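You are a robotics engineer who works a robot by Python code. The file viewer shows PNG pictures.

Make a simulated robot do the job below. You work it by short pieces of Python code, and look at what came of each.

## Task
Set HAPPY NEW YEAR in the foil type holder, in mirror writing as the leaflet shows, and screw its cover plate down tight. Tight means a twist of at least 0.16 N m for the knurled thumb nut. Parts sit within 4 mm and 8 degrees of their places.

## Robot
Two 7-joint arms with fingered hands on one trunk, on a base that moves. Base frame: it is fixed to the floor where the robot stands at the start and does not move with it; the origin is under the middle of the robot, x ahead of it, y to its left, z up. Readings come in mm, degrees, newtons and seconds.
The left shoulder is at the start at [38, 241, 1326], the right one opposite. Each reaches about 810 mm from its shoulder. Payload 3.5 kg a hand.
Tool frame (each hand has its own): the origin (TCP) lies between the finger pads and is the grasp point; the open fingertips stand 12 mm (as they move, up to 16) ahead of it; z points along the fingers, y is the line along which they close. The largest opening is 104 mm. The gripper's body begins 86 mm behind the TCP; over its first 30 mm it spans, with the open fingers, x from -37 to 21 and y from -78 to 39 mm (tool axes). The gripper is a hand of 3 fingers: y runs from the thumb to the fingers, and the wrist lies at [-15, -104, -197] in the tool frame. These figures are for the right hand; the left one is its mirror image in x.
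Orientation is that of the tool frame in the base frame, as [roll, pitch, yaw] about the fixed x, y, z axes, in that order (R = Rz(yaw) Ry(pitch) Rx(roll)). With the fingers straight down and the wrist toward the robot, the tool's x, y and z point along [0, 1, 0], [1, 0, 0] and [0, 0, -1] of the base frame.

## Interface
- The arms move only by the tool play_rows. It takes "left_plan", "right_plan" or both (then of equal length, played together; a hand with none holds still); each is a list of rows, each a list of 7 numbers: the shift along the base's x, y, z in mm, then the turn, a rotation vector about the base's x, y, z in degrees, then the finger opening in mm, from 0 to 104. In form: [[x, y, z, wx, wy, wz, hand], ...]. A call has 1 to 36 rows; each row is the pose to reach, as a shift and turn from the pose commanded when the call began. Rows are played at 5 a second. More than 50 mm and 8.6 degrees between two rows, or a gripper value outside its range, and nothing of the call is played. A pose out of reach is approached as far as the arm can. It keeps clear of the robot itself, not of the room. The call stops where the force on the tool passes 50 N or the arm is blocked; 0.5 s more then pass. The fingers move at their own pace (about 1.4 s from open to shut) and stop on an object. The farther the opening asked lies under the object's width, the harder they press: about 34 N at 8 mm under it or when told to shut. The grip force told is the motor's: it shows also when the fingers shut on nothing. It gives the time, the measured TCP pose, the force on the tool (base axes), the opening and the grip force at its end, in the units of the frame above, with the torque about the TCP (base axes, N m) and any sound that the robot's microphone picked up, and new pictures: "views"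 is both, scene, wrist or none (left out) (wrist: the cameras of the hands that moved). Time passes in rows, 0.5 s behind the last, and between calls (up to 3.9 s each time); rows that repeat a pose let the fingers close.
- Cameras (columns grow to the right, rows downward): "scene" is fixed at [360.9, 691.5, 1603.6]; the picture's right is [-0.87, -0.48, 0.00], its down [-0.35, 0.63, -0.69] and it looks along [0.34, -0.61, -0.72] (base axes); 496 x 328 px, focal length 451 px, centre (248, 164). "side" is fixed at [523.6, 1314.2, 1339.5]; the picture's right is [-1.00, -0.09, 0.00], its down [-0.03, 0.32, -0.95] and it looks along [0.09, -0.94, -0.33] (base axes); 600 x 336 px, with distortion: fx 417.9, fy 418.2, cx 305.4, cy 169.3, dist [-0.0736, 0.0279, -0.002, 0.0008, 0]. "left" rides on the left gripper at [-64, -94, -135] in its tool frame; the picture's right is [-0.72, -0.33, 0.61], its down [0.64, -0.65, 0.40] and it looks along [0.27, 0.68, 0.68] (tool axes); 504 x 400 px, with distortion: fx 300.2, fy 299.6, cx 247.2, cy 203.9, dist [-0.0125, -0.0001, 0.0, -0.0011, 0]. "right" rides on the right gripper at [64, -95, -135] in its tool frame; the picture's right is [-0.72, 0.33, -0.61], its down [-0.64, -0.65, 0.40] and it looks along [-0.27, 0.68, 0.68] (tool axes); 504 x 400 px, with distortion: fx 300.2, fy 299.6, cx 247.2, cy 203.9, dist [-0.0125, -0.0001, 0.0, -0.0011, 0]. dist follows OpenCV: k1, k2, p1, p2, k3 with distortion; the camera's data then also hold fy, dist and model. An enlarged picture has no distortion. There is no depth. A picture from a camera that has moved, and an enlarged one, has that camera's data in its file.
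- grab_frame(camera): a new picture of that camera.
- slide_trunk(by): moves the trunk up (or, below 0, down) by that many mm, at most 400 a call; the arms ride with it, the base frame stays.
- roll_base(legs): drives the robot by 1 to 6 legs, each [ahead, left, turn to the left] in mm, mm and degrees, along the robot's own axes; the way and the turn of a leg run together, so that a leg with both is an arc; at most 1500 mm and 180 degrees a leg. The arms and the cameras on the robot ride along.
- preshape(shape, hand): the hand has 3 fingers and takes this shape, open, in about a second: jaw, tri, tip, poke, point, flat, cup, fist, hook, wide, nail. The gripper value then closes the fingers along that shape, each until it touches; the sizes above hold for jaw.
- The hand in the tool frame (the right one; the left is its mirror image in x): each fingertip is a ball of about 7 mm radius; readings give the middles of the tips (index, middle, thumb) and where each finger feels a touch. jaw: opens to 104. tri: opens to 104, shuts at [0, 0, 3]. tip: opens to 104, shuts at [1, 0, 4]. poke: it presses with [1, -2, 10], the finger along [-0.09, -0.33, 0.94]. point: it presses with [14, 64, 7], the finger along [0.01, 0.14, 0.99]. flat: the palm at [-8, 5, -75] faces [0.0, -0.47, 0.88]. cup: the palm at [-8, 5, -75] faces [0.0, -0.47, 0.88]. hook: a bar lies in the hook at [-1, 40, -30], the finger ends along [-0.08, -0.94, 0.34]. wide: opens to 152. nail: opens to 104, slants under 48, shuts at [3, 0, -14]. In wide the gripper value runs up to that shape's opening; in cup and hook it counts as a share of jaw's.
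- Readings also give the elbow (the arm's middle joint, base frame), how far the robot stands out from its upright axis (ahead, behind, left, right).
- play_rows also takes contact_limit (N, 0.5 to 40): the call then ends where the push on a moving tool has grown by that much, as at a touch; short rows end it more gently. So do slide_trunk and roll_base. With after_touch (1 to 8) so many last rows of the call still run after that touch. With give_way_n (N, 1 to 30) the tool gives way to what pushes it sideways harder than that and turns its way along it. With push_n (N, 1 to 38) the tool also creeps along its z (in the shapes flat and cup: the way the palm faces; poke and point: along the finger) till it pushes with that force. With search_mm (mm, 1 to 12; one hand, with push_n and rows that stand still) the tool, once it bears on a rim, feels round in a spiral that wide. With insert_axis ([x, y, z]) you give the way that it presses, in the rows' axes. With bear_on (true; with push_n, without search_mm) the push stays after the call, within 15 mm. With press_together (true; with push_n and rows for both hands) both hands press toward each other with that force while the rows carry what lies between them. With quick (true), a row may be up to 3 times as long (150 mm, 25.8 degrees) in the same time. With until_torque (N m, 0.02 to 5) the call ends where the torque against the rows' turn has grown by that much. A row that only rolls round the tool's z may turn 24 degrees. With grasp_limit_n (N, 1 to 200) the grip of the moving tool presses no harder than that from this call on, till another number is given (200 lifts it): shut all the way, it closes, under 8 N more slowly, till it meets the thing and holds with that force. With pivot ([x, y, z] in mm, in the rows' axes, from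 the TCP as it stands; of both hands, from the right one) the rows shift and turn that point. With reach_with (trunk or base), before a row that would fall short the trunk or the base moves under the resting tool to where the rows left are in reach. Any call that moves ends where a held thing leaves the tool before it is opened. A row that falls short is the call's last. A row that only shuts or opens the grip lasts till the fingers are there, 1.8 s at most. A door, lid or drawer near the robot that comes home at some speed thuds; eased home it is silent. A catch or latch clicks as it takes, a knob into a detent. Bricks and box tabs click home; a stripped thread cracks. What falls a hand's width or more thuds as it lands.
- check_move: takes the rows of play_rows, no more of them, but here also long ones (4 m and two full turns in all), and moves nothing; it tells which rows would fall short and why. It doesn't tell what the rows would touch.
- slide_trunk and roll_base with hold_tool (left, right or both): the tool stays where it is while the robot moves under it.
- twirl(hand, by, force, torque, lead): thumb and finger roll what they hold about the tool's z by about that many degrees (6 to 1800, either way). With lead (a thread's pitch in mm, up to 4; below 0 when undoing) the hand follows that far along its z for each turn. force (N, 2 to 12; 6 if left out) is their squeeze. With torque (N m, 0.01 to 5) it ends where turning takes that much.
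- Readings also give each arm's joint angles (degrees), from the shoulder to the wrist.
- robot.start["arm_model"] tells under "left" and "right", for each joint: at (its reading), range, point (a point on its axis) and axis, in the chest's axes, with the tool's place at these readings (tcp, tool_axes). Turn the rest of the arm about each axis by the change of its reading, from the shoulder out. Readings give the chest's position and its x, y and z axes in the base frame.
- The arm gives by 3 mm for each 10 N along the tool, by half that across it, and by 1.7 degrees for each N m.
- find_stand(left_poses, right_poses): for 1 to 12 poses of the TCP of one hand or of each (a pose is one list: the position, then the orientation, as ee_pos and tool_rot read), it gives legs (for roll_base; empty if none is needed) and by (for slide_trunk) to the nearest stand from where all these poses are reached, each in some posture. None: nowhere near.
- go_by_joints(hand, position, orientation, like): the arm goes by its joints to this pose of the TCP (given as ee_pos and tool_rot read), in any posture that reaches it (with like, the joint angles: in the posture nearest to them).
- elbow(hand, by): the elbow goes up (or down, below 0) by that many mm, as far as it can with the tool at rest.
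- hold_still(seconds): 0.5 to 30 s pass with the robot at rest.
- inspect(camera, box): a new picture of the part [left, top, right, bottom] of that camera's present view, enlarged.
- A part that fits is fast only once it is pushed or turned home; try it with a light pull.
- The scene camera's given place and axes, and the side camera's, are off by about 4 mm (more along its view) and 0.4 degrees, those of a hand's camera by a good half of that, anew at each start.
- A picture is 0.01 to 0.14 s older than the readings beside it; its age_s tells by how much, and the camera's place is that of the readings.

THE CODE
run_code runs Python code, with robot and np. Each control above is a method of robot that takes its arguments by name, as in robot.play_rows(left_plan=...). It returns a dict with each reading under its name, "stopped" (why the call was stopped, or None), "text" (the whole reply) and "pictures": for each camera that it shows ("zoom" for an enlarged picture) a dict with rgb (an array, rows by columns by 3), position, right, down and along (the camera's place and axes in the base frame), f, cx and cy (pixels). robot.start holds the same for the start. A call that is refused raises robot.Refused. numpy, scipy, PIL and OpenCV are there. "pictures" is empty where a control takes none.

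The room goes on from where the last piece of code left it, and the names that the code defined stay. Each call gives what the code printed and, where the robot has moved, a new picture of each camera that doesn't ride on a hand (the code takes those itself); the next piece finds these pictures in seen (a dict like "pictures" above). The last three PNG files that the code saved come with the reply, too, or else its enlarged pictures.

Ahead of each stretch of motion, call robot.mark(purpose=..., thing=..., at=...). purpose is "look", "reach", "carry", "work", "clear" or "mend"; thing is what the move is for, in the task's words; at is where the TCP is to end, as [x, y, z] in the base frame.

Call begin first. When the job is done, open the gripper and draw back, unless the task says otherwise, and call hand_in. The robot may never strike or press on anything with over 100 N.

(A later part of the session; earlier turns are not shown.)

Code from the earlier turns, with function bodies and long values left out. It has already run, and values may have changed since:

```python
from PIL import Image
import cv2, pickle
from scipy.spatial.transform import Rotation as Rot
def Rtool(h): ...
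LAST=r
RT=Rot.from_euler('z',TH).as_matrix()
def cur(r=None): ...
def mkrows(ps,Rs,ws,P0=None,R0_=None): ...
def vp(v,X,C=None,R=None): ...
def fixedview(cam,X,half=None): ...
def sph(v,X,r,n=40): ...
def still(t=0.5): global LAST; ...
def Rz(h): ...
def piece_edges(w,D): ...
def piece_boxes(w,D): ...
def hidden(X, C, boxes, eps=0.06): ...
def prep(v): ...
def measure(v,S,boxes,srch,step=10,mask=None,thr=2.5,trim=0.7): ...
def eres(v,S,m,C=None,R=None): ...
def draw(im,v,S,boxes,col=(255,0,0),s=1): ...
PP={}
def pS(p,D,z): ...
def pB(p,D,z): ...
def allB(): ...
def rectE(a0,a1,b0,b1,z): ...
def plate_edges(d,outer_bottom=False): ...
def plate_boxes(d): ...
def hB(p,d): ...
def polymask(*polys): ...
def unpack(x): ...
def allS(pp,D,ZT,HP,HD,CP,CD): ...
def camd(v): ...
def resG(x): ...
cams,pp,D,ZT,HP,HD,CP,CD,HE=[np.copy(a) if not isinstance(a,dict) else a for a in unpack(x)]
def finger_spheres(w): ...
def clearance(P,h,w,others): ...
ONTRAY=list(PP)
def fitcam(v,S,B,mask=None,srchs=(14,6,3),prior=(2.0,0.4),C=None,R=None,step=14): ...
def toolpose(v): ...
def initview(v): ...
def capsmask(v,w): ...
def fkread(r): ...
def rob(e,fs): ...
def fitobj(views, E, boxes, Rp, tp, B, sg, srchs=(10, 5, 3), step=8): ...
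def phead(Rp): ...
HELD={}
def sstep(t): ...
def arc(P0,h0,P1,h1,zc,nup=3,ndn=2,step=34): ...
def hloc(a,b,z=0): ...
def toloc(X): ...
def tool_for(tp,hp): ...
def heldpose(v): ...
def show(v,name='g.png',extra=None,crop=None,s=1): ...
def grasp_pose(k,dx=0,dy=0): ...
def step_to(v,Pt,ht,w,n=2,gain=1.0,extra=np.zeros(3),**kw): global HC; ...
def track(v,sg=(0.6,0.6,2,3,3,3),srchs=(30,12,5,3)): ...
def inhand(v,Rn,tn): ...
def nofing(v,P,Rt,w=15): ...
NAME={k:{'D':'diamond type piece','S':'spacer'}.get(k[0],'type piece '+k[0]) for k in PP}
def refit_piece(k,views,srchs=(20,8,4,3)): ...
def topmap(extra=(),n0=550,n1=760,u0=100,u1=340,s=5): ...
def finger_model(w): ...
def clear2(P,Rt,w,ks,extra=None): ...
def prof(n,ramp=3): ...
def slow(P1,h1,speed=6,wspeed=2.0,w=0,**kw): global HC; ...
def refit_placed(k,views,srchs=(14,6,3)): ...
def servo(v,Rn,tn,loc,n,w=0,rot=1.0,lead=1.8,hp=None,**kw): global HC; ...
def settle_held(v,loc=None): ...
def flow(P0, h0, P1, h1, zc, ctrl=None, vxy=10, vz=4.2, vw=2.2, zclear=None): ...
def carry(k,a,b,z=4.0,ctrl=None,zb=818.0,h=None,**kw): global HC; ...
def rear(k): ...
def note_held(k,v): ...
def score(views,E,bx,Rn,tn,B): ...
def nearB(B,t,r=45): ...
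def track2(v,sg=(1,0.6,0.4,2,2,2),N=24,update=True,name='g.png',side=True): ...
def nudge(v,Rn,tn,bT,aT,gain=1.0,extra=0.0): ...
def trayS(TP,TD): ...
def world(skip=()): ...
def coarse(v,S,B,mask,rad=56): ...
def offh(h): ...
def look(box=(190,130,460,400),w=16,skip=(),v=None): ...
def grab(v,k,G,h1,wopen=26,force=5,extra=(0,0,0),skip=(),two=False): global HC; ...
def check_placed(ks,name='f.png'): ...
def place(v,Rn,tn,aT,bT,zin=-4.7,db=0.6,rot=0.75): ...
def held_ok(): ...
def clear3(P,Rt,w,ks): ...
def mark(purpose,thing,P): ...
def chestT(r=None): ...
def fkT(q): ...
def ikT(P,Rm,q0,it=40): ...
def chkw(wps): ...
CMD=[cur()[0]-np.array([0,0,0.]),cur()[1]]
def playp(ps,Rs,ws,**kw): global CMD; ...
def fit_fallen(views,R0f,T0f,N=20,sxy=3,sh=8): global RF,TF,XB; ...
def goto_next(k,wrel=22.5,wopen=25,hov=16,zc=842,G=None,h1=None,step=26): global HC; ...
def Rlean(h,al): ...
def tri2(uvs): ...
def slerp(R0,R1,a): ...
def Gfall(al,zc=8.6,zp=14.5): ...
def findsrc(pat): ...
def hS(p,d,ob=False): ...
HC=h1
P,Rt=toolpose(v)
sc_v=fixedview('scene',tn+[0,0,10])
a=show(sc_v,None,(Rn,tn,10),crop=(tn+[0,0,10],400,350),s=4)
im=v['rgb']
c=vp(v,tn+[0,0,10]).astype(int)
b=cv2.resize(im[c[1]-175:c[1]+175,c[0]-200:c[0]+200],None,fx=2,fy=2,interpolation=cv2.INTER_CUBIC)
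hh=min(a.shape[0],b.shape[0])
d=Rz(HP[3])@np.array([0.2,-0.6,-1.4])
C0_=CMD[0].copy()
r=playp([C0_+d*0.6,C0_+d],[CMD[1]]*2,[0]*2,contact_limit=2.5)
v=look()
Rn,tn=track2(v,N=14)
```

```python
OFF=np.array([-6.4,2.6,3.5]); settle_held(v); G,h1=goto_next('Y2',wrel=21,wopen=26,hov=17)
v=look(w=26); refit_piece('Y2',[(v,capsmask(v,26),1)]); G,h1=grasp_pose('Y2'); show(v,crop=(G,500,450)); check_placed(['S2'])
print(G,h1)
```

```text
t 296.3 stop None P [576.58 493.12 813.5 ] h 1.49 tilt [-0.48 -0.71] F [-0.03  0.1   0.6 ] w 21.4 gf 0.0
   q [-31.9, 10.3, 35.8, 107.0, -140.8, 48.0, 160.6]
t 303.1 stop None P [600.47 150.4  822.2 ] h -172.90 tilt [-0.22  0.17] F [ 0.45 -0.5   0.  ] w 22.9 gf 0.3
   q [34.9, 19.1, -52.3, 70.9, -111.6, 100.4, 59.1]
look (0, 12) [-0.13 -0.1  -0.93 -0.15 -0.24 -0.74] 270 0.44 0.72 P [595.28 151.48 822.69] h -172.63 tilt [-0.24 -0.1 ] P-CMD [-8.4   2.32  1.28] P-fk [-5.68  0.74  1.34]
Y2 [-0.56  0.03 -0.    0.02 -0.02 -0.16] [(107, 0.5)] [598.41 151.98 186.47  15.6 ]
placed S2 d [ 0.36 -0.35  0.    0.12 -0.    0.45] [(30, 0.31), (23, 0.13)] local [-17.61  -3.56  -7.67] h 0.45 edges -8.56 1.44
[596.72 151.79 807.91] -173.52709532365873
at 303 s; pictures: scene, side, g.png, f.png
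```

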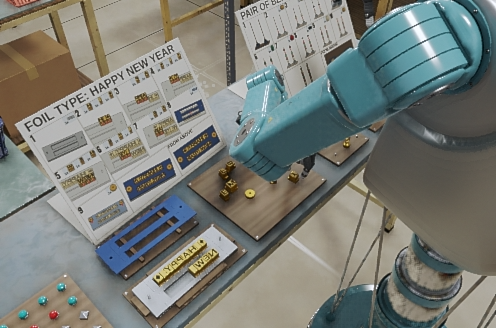

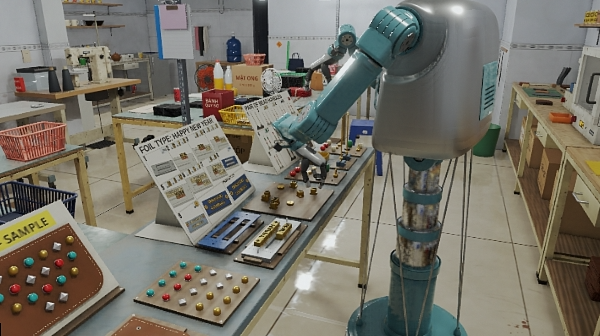

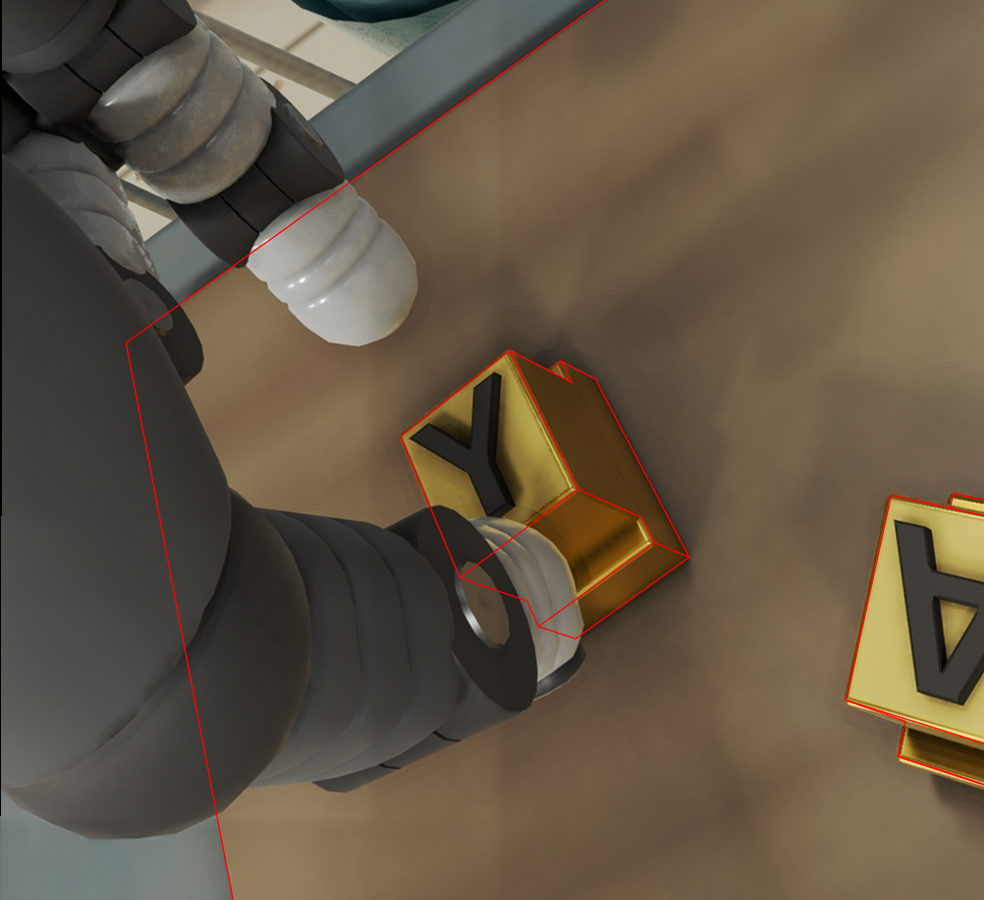

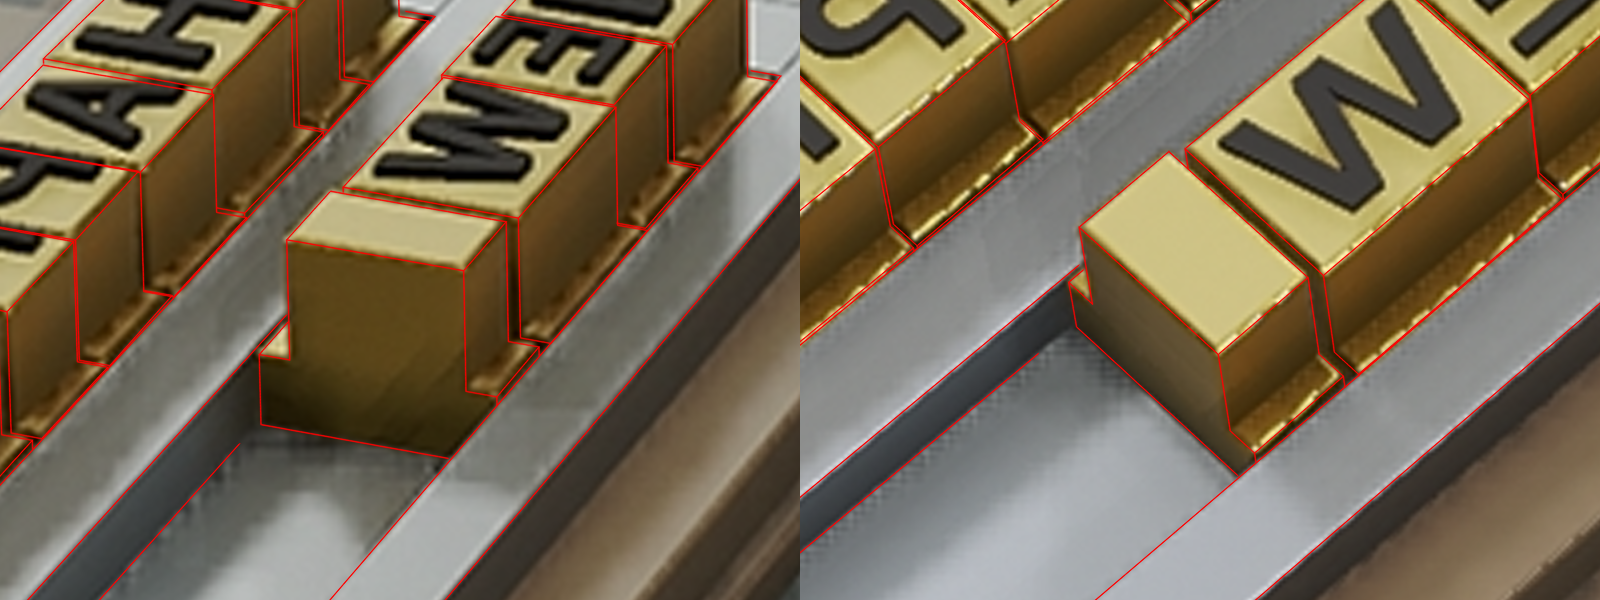

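```python
v=grab(v,'Y2',G,h1,wopen=26,extra=(0,0,-0.5)); print(held_ok(),HELD['t'])
```

```text
t 305.6 stop None P [601.64 151.44 805.3 ] h -173.70 tilt [-0.31  0.07] F [-0.05  0.19  0.3 ] w 15.8 gf 5.2
   q [35.5, 17.5, -53.4, 65.9, -112.5, 98.6, 55.7]
[[-0.4, 14.9, 4.5], [8.7, -4.1, -53.0], [1.1, -13.9, 3.0]] [[0.5, 9.9, 4.3], None, [-0.2, -7.3, 3.3]]
look (4, 4) [ 0.17 -0.08  0.15 -0.25 -0.24 -0.76] 207 0.38 0.76 P [597.98 151.42 807.19] h -173.50 tilt [-0.24 -0.01] P-CMD [-7.14  1.96  1.07] P-fk [-5.64  0.84  1.73]
held Y2 moved [-0.66  0.34  0.  ] [(97, 0.67)] score 119 in tool [-0.91  0.06 17.68] rot [ 0.34 -0.41  2.1 ]
True [-0.91  0.06 17.68]
at 306 s; pictures: scene, side, f.png
```

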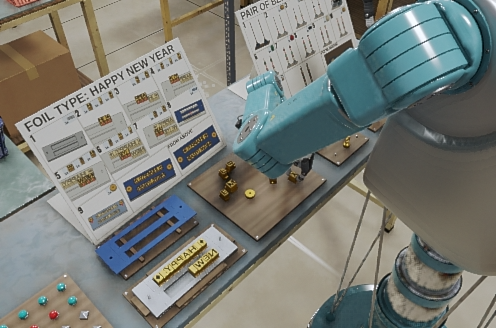

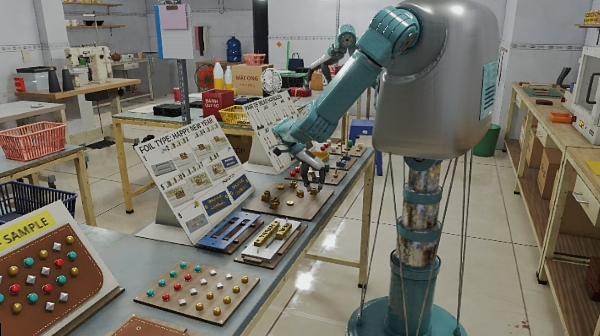

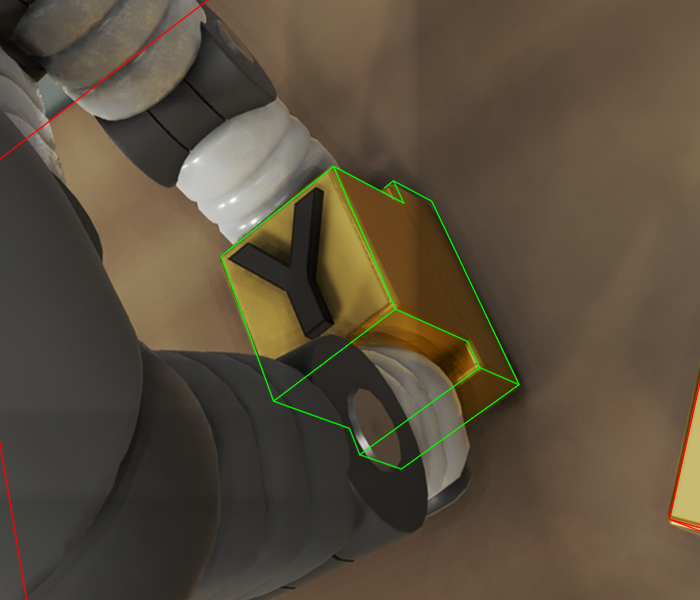

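```python
OFF=np.array([-3.3,1.8,1.8])
aT=-HD[2]; bT=rear('S2')+PP['Y2'][3]/2+0.3; print(bT)
P1=hloc(aT,bT+2.5,4.5+17.7)-OFF; t=np.linspace(0,1,25)[1:]
ps=[np.r_[CMD[0][:2]+(P1-CMD[0])[:2]*a,833] for a in t]; Rs=[Rtool(HC+(2-HC)*a) for a in t]
txt=robot.check_move(left_plan=mkrows(ps,Rs,[0]*len(ps),CMD[0],CMD[1]))['text']; print(txt[:300]); assert 'every row' in txt
r=carry('Y2',aT,bT+2.5,z=4.5,vxy=10,vw=2.9)
v=look(); Rn,tn=track2(v)
```

```text
9.53723775355783
every row is in reach
left fingertips at the last pose, as now bent (base frame): [[703.0, 336.0, 830.0], [686.0, 350.0, 886.0], [674.0, 343.0, 830.0]]
t 311.1 stop None P [594.11 249.71 834.6 ] h -124.50 tilt [-0.14 -0.03] F [ 0.66 -0.13 -0.6 ] w 14.4 gf 4.8
   q [10.4, 40.6, -28.5, 93.8, -102.9, 81.2, 88.1]
26 [[0.0, 14.7, 4.4], [7.3, -2.9, -57.1], [0.5, -15.2, 3.1]] [[0.3, 9.4, 4.5], None, [-0.1, -9.1, 2.7]]
t 316.6 stop None P [583.72 388.64 833.8 ] h -57.30 tilt [ 0.13 -0.39] F [-0.77 -0.21 -0.3 ] w 14.4 gf 5.3
   q [-34.7, 44.9, 9.5, 106.6, -104.2, 44.5, 124.4]
26 [[0.0, 14.7, 4.4], [7.3, -2.9, -57.1], [0.5, -15.2, 3.1]] [[-0.7, 9.3, 4.1], None, [0.4, -9.3, 2.6]]
t 322.1 stop None P [576.41 508.62 820.5 ] h 2.50 tilt [ 0.1 -0.1] F [-0.05  1.33 -0.5 ] w 14.5 gf 4.6
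   q [-31.4, 9.1, 39.4, 107.3, -139.0, 49.6, 157.5]
26 [[0.0, 14.7, 4.4], [7.3, -2.9, -57.1], [0.0, -13.4, 3.2]] [[0.4, 9.5, 4.4], None, [0.5, -8.1, 3.2]]
look (10, -12) [-1.04 -1.37  0.41 -0.36  0.23 -0.18] 758 0.83 0.63 P [573.5  510.13 822.44] h 2.64 tilt [0.23 0.11] P-CMD [-3.3   1.54  0.92] P-fk [-1.67  0.22  1.93]
track [129. 127. 126. 126. 125.] [(139, 0.55), (41, 0.32)] in tool [-1.4  -1.22 16.82] [ 0.8  -0.43  2.07] | local [-19.16  11.27   4.48] h 0.22 tilt [0.56 0.34]
at 322 s; pictures: scene, side, g.png
```

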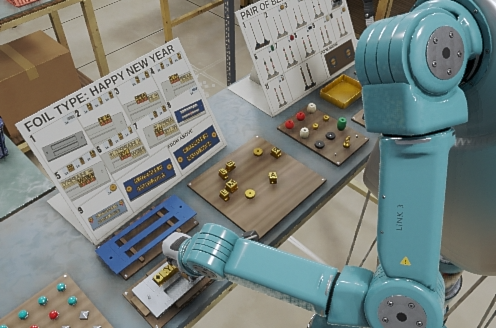

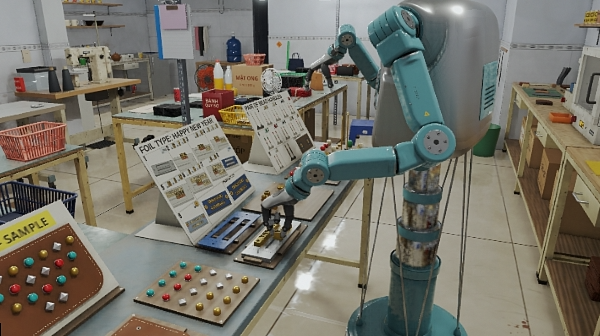

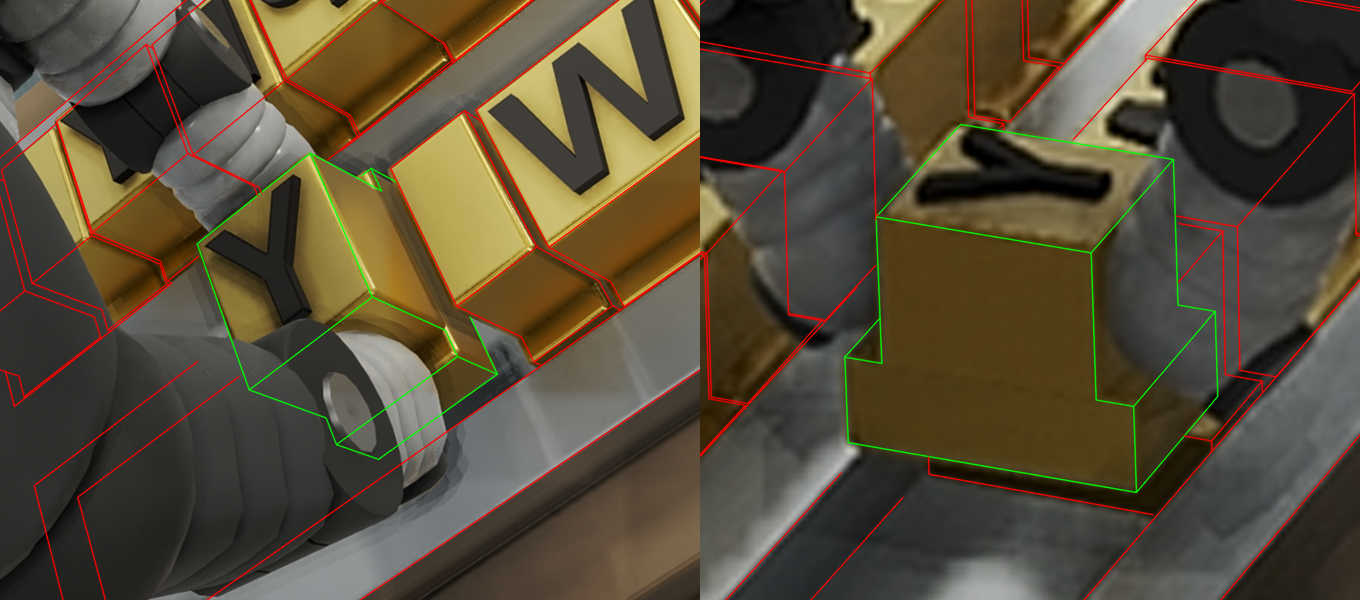

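```python
v,Rn,tn=place(v,Rn,tn,aT,bT-0.2,zin=-4.0)
```

```text
servo dP [ 1.08 -1.41 -2.97] drot [ 0.26 -0.42 -0.16]
t 322.9 stop None P [577.07 507.35 819.2 ] h 2.50 tilt [0.5  0.12] F [-0.45 -0.64 -0.6 ] w 14.5 gf 4.9
   q [-31.0, 8.6, 39.1, 107.1, -139.7, 48.9, 157.3]
look (12, -8) [-0.38 -2.04 -0.32 -0.49  0.15 -0.37] 726 0.75 0.69 P [575.45 508.39 820.39] h 2.66 tilt [0.57 0.5 ] P-CMD [-2.43  1.21  1.84] P-fk [-1.84  0.35  1.85]
track [120. 116. 116. 115. 115.] [(128, 0.57), (40, 0.44)] in tool [-1.53 -1.13 16.88] [ 0.46 -0.74  2.44] | local [-17.02   9.52   2.35] h -0.14 tilt [-0.13  0.25]
servo dP [-1.35 -0.01 -1.35] drot [0. 0. 0.]
t 323.6 stop None P [574.51 507.59 816.3 ] h 2.50 tilt [0.5  0.12] F [-0.85 -1.06  0.  ] w 14.5 gf 5.0
   q [-31.3, 8.5, 39.2, 107.0, -139.3, 48.6, 157.0]
look (12, 0) [-0.02 -2.34 -0.58 -0.61  0.11 -0.43] 720 0.82 0.67 P [573.88 508.43 818.68] h 2.72 tilt [0.53 0.62] P-CMD [-2.66  1.25  1.49] P-fk [-1.39 -0.22  0.95]
track [126. 110. 108. 106. 105.] [(122, 0.52), (40, 0.34)] in tool [-1.52 -1.13 16.75] [ 0.18 -0.64  2.19] | local [-18.6    9.6    0.78] h 0.18 tilt [-0.37  0.03]
servo dP [ 1.03  0.01 -0.08] drot [ 0.  0. -0.]
t 324.2 stop None P [574.78 506.62 818.9 ] h 2.50 tilt [0.5  0.12] F [-0.13  0.48  0.1 ] w 14.5 gf 5.4
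   q [-31.2, 8.4, 39.1, 107.0, -139.5, 48.6, 157.0]
look (16, -16) [ 0.22 -2.29 -0.8  -0.59  0.11 -0.41] 713 0.81 0.66 P [573.49 508.69 819.11] h 2.70 tilt [0.53 0.6 ] P-CMD [-4.08  1.51  1.99] P-fk [-2.08  0.97  1.85]
track [129. 129. 129. 122. 122.] [(126, 0.5), (39, 0.29)] in tool [-1.39 -1.08 16.77] [ 0.01 -0.23  1.89] | local [-18.95   9.99   1.18] h 0.46 tilt [-0.53 -0.37]
NOT ALIGNED
at 324 s; pictures: scene, side, g.png
```

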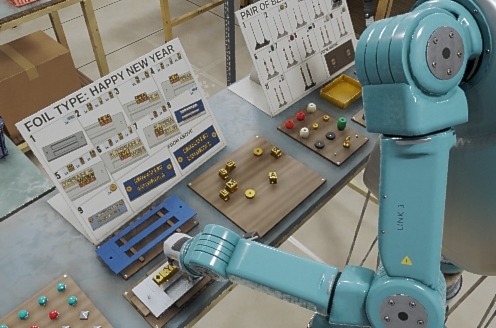

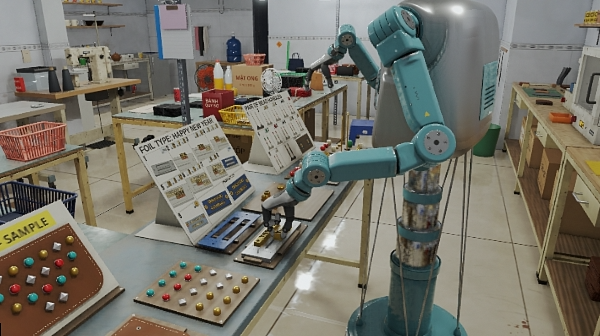

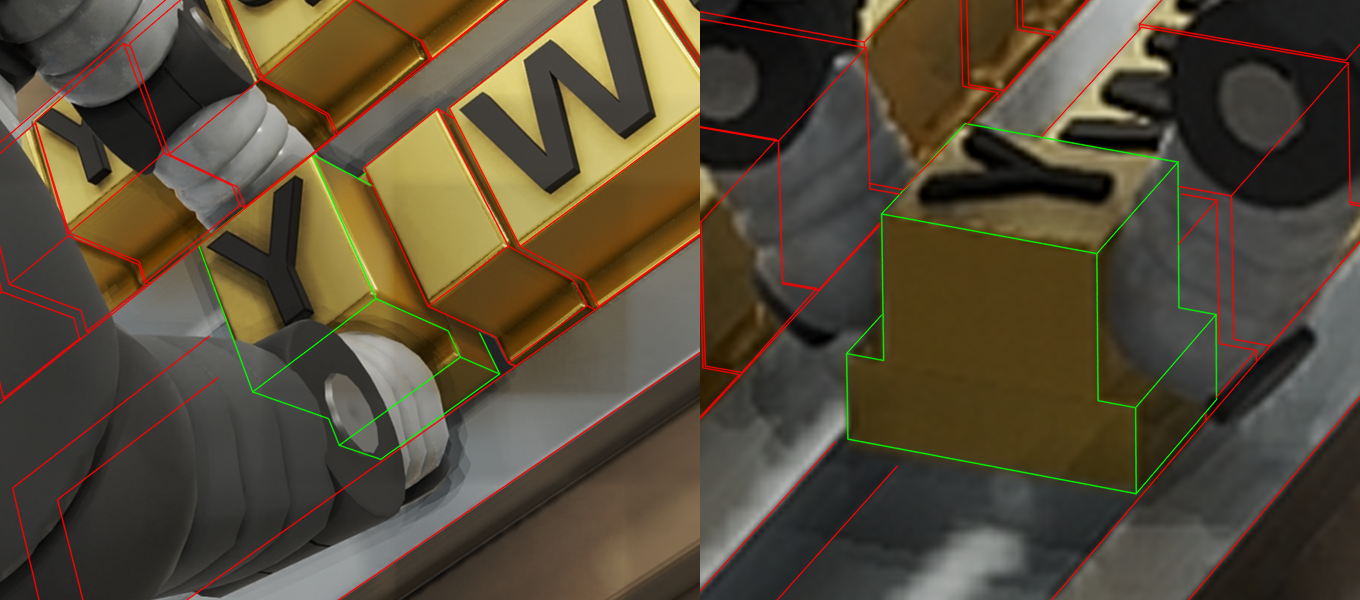

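```python
d=Rz(HP[3])@np.array([0.6,-0.4,0]); C0_=CMD[0].copy()
r=playp([C0_+d+[0,0,-0.5],C0_+d+[0,0,-2],C0_+d+[0,0,-3.7],C0_+d+[0,0,-5]],[CMD[1]]*4,[0]*4,contact_limit=2.5)
v=look(); Rn,tn=track2(v,N=14)
```

```text
t 325.3 stop None P [576.19 507.53 812.4 ] h 2.30 tilt [0.5  0.12] F [-1.01  0.66  1.9 ] w 14.6 gf 4.9
   q [-30.7, 8.4, 38.8, 105.8, -139.5, 47.9, 156.3]
look (6, -2) [-0.12 -2.43 -0.43 -0.68  0.07 -0.43] 714 0.88 0.65 P [574.85 507.77 813.67] h 2.72 tilt [0.49 0.69] P-CMD [-3.32  0.99  1.55] P-fk [-1.68 -0.09  1.52]
track [128. 127. 116. 115. 114.] [(95, 0.23), (36, 0.36)] in tool [-0.81 -1.78 16.94] [3.96 0.71 1.02] | local [-18.32   9.64  -4.43] h 1.42 tilt [ 3.49 -1.25]
at 325 s; pictures: scene, side, g.png
```

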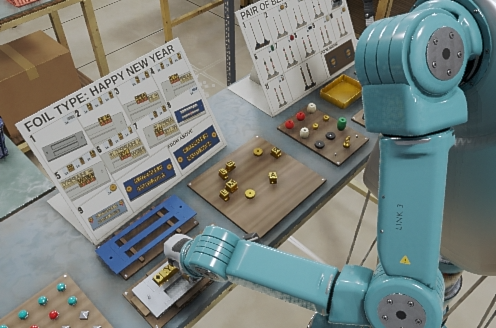

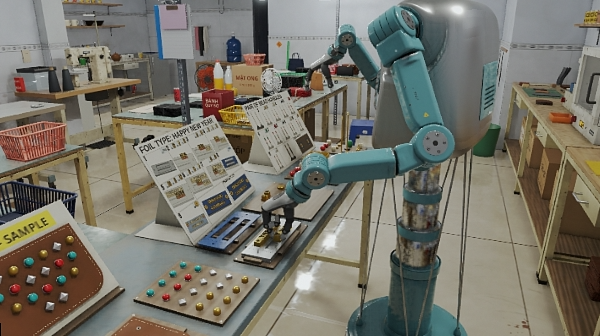

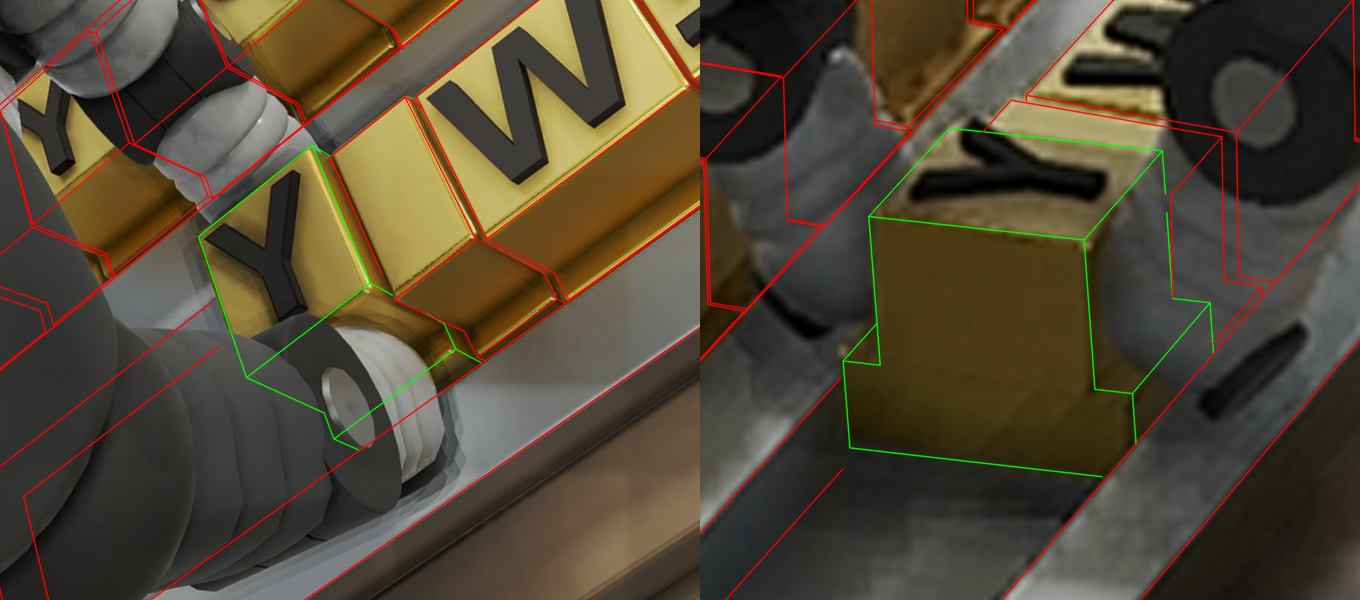

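```python
d=Rz(HP[3])@np.array([0,-1.3,0.3]); C0_=CMD[0].copy()
r=playp([C0_+d*0.6,C0_+d],[CMD[1]]*2,[0]*2,contact_limit=3.5)
v=look(); Rn,tn=track2(v,N=14)
```

```text
t 325.9 stop None P [576.36 507.26 812.5 ] h 2.50 tilt [0.39 0.22] F [-0.24  1.28  0.  ] w 14.7 gf 4.9
   q [-30.6, 8.3, 38.8, 105.8, -139.7, 48.0, 156.5]
look (8, -4) [ 0.32 -2.6  -0.4  -0.69 -0.01 -0.45] 717 0.86 0.66 P [575.04 507.65 813.44] h 2.74 tilt [0.41 0.7 ] P-CMD [-3.14  2.17  1.02] P-fk [-1.37  0.05  1.76]
track [114. 114. 113. 113. 112.] [(91, 0.2), (36, 0.33)] in tool [-0.81 -1.93 16.91] [4.09 0.49 1.03] | local [-18.31   9.52  -4.62] h 1.42 tilt [ 3.69 -1.02]
at 326 s; pictures: scene, side, g.png
```

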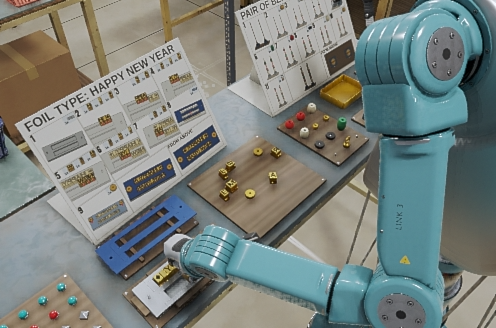

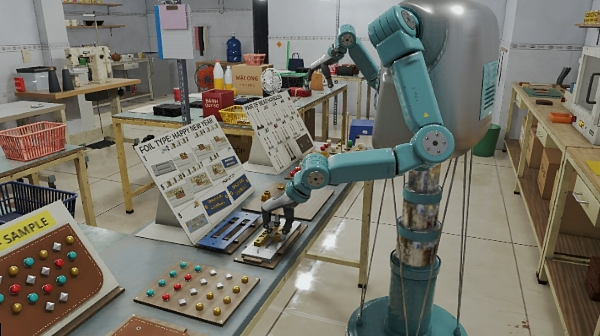

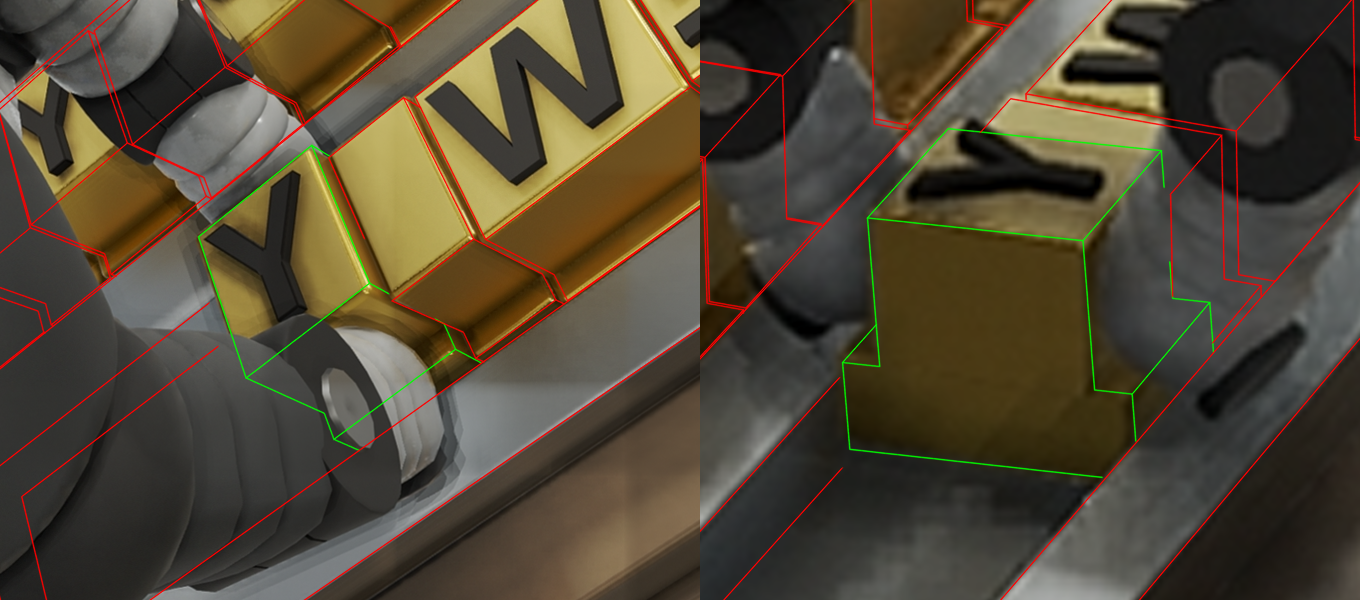

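```python
d=Rz(HP[3])@np.array([-0.2,-1.2,0.2]); C0_=CMD[0].copy()
r=playp([C0_+d*0.6,C0_+d],[CMD[1]]*2,[0]*2,contact_limit=3.5)
v=look(); Rn,tn=track2(v,N=14)
```

```text
t 326.5 stop None P [577.07 505.8  812.6 ] h 2.50 tilt [0.39 0.32] F [-0.44  2.78 -0.9 ] w 14.7 gf 4.7
   q [-30.6, 8.2, 38.8, 106.1, -139.9, 48.1, 156.6]
look (8, -12) [-0.03 -2.42 -0.26 -0.62  0.07 -0.44] 709 0.87 0.65 P [575.03 507.14 813.85] h 2.73 tilt [0.49 0.63] P-CMD [-2.96  2.86  1.23] P-fk [-2.01  0.09  1.2 ]
track [122. 115. 115. 112. 102.] [(91, 0.27), (36, 0.34)] in tool [-0.14 -1.86 17.09] [4.22 1.3  1.22] | local [-18.26   9.67  -4.39] h 1.25 tilt [ 3.77 -1.78]
at 327 s; pictures: scene, side, g.png
```

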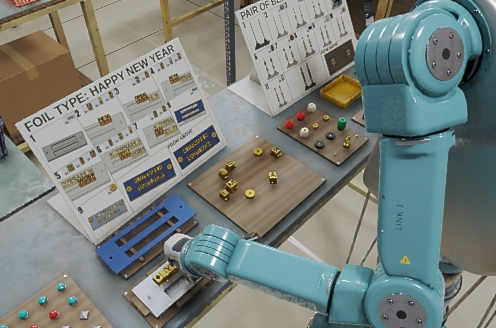

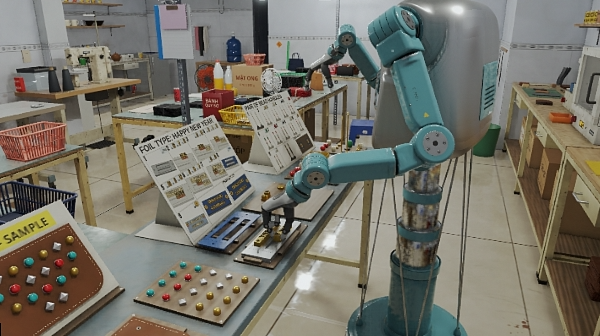

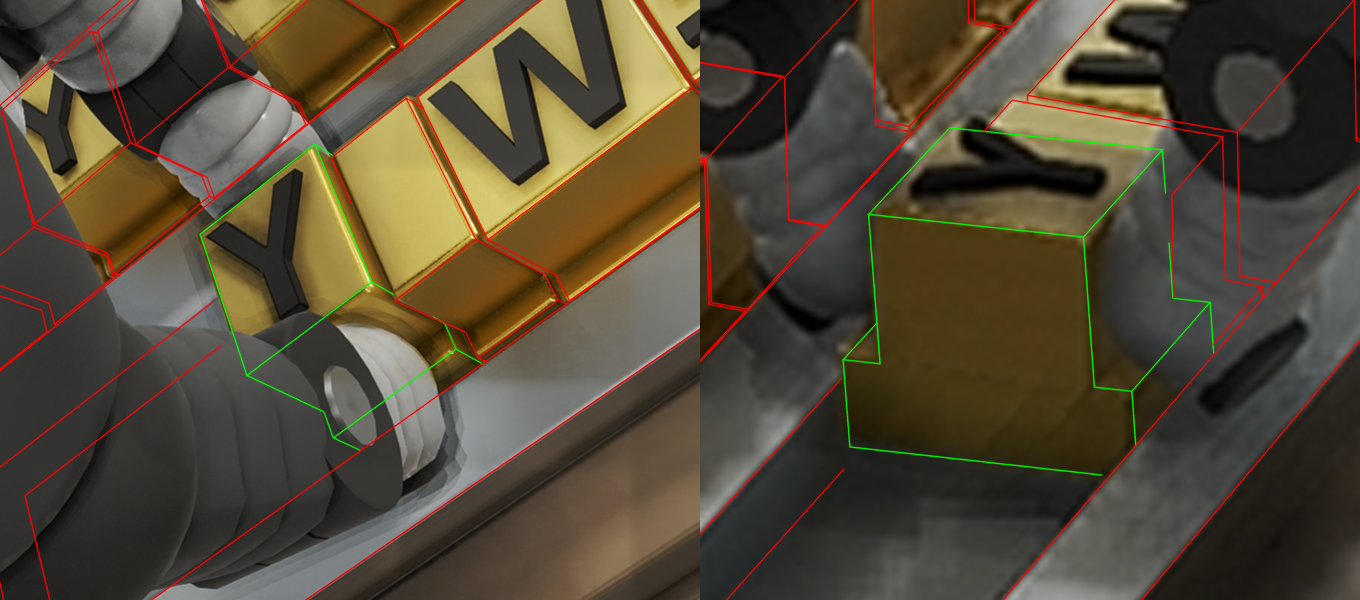

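```python
print(LAST['left_fingertips'],LAST.get('left_touch'))
def goto_next(k,wrel=22.5,wopen=25,hov=16,zc=842,G=None,h1=None,step=26,relax=(0,0,0)):
    global HC
    if G is None: G,h1=grasp_pose(k)
    Pc=CMD[0].copy(); P0=Pc+np.array(relax); Rc=CMD[1]; tilt=Rot.from_matrix(Rc@Rtool(HC).T).as_rotvec()
    ps,hs,s=arc(P0+[0,0,4],HC,G+[0,0,hov]-OFF,h1,zc,nup=3,ndn=2,step=step)
    Rs=[Rot.from_rotvec(tilt*(1-a)).as_matrix()@Rtool(h) for a,h in zip(s,hs)]; ws=[wrel if a<0.05 else wopen for a in s]
    ps=[P0+[0,0,4]]+ps; Rs=[Rc]+Rs; ws=[wrel]+ws
    txt=robot.check_move(left_plan=mkrows(ps+[G-OFF],Rs+Rs[-1:],ws+ws[-1:],Pc,Rc))['text']
    if 'every row' not in txt: raise RuntimeError(txt)
    mark('clear','placed type piece',P0+[0,0,12]); r=playp([P0],[Rc],[wrel])
    mark('reach',NAME[k],G); r=playp(ps,Rs,ws); HC=h1
    return G,h1
OFF=np.array([-7.0,2.4,2.0]); settle_held(v); G,h1=goto_next('E2',wrel=21,wopen=26,hov=17,relax=(-0.3,0.8,0))
v=look(w=26); refit_piece('E2',[(v,capsmask(v,26),1)]); G,h1=grasp_pose('E2'); show(v,crop=(G,500,450)); check_placed(['S2','Y2'])
print(G,h1,clear3(G,Rtool(h1),26,[k for k in ONTRAY if k!='E2']))
```

```text
[[0.0, 14.7, 4.4], [7.3, -2.9, -57.1], [1.0, -13.7, 3.1]] [[-0.1, 10.3, 4.0], None, [1.9, -7.5, 3.2]]
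Traceback (most recent call last):
  File "code122", line 14, in <module>
    OFF=np.array([-7.0,2.4,2.0]); settle_held(v); G,h1=goto_next('E2',wrel=21,wopen=26,hov=17,relax=(-0.3,0.8,0))
                                                       ~~~~~~~~~^^^^^^^^^^^^^^^^^^^^^^^^^^^^^^^^^^^^^^^^^^^^^^^^^
  File "code122", line 10, in goto_next
    if 'every row' not in txt: raise RuntimeError(txt)
                               ^^^^^^^^^^^^^^^^^^^^^^^
RuntimeError: left hand would fall short: row 31, 32, 33, 34 (row 31: joint 5, 7 at its end (1 is at the shoulder); short by 5.0 mm and 193.0 degrees; another posture of the arm reaches the last pose; with reach_with the robot looks for a place from which the rows are in reach)
left fingertips at the last pose, as now bent (base frame): [[725.0, 122.0, 802.0], [739.0, 110.0, 863.0], [751.0, 113.0, 803.0]]
at 327 s; pictures: scene, side
```

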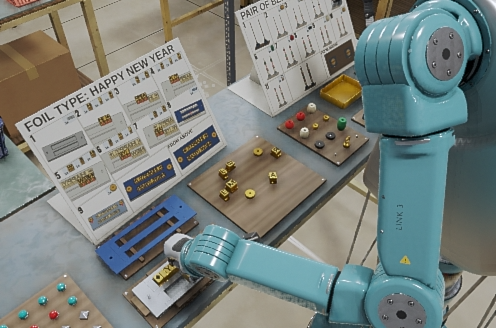

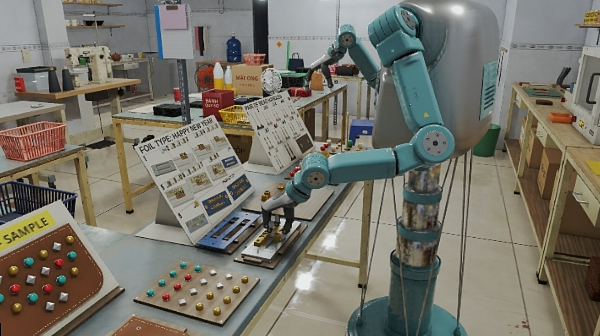

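```python
def mkrows(ps,Rs,ws,P0=None,R0_=None):
    if P0 is None: P0,R0_=cur()
    out=[]; prev=np.zeros(3)
    for p,Rm,w in zip(ps,Rs,ws):
        x=Rot.from_matrix(Rm@R0_.T).as_rotvec(degrees=True); nx=np.linalg.norm(x)
        if nx>90:
            alt=x*(1-360/nx)
            if np.linalg.norm(alt-prev)<np.linalg.norm(x-prev): x=alt
        prev=x; out.append([float(a) for a in np.r_[RT@(p-P0),RT@x,w]])
    return out
G,h1=goto_next('E2',wrel=21,wopen=26,hov=17,relax=(-0.3,0.8,0))
v=look(w=26); refit_piece('E2',[(v,capsmask(v,26),1)]); G,h1=grasp_pose('E2'); show(v,crop=(G,500,450)); check_placed(['S2','Y2'])
print(G,h1,clear3(G,Rtool(h1),26,[k for k in ONTRAY if k!='E2']))
```

```text
t 327.8 stop None P [576.98 505.77 812.7 ] h 2.50 tilt [0.49 0.22] F [-0.53  0.06 -0.1 ] w 22.3 gf 0.1
   q [-30.6, 8.2, 38.8, 106.0, -139.7, 48.0, 156.5]
t 334.9 stop None P [682.1  306.88 823.2 ] h 178.80 tilt [-0.5   0.01] F [-0.32  0.02  0.1 ] w 26.3 gf 0.0
   q [42.5, 30.9, -53.5, 54.8, -109.6, 103.7, 28.6]
look (4, 0) [ 1.32  0.52 -0.4  -0.18 -0.69 -0.47] 304 0.32 0.82 P [677.51 308.78 824.99] h 178.84 tilt [-0.69 -0.07] P-CMD [-5.52  1.79  2.08] P-fk [-4.75  0.56  2.17]
E2 [-0.04  0.31 -0.   -0.07 -0.   -0.18] [(107, 0.59)] [677.69 309.64 178.18  12.8 ]
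placed S2 d [-0.05 -0.32 -0.   -0.03  0.   -0.97] [(23, 0.66), (15, 0.42)] local [-17.65  -3.89  -7.68] h -0.52 edges -8.89 1.11
placed Y2 d [ 0.38 -0.5   0.    0.09  0.01  0.37] [(37, 0.21), (25, 0.42)] local [-17.59   9.18  -7.68] h 0.37 edges 1.38 16.98
[675.99 309.7  807.91] -181.81693652207278 {}
at 335 s; pictures: scene, side, g.png, f.png
```

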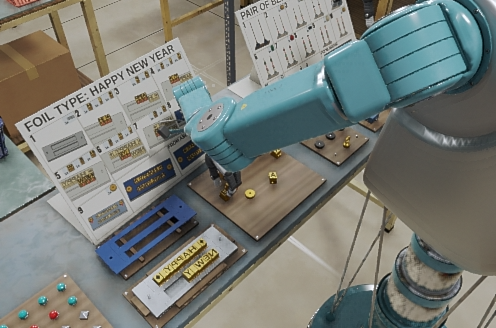

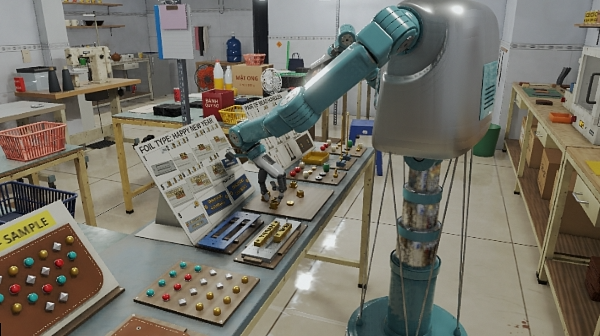

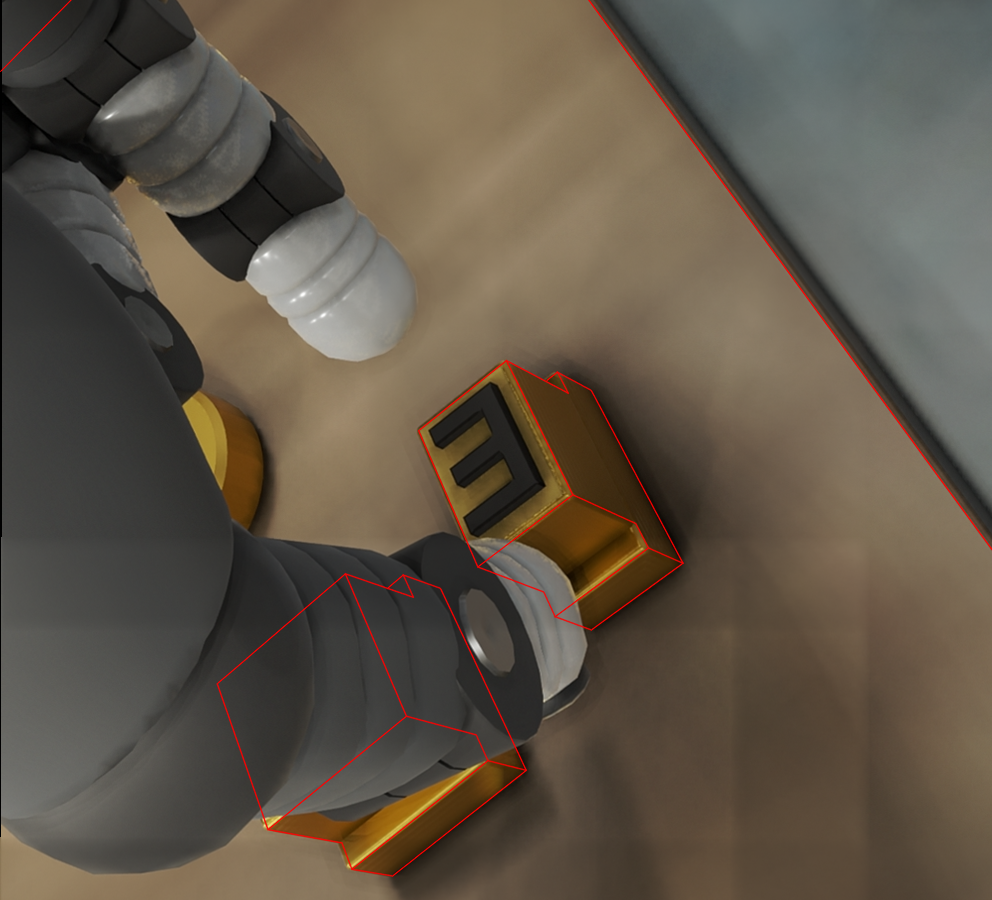

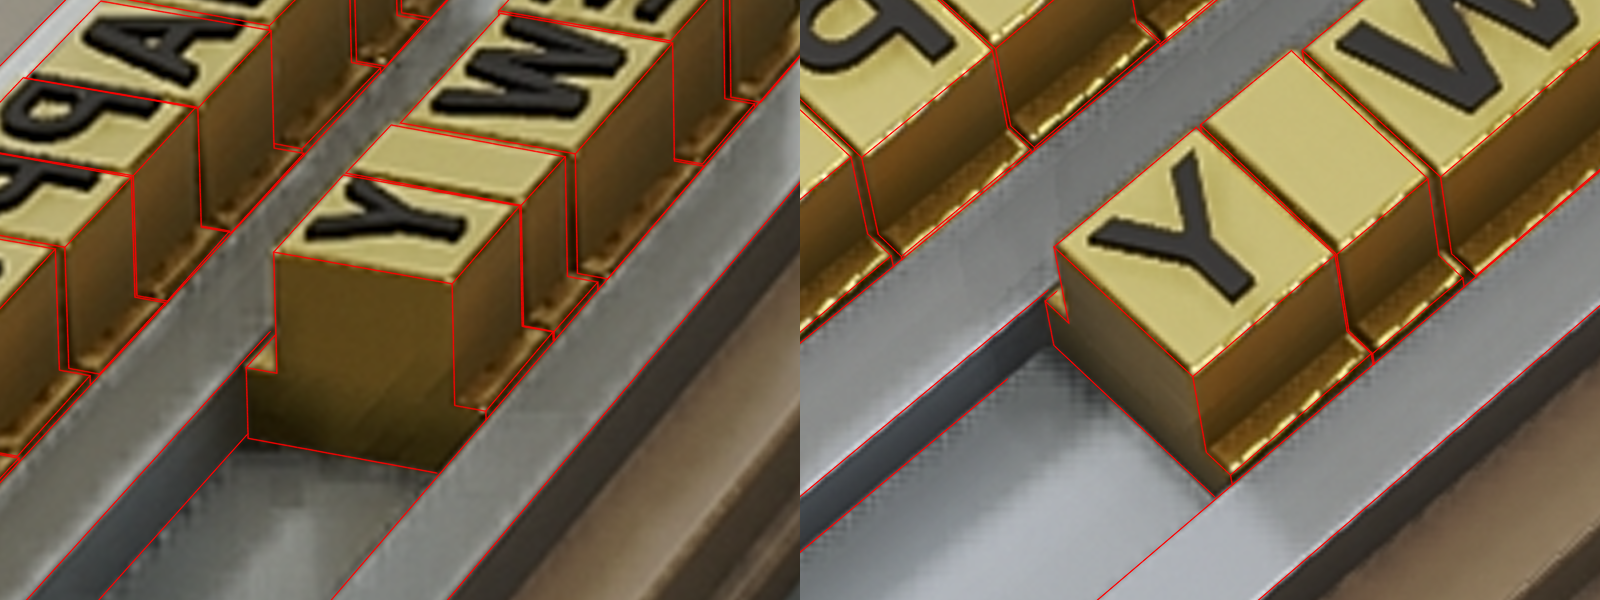

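```python
v=grab(v,'E2',G,h1,wopen=26,extra=(0.4,0,-0.4)); print(held_ok(),HELD['t'])
```

```text
t 337.5 stop None P [678.72 308.65 805.3 ] h 178.30 tilt [-0.5   0.01] F [-1.04 -0.38  0.2 ] w 17.1 gf 5.5
   q [42.5, 29.0, -54.6, 50.1, -110.6, 101.2, 25.7]
[[-1.2, 14.6, 3.8], [8.1, -3.4, -53.3], [0.5, -14.8, 3.0]] [[-0.6, 10.0, 4.7], None, [0.7, -7.5, 3.1]]
look (-4, -6) [-0.92  1.69 -1.    0.31 -0.14 -0.73] 249 0.20 0.93 P [674.96 309.98 805.44] h 178.44 tilt [-0.13 -0.56] P-CMD [-6.95  2.07  0.02] P-fk [-5.63  0.67  0.43]
held E2 moved [-1.09  0.16 -0.  ] [(82, 0.32)] score 104 in tool [-0.03 -1.67 15.94] rot [-0.07  0.21  1.79]
False [-0.03 -1.67 15.94]
at 338 s; pictures: scene, side, f.png
```

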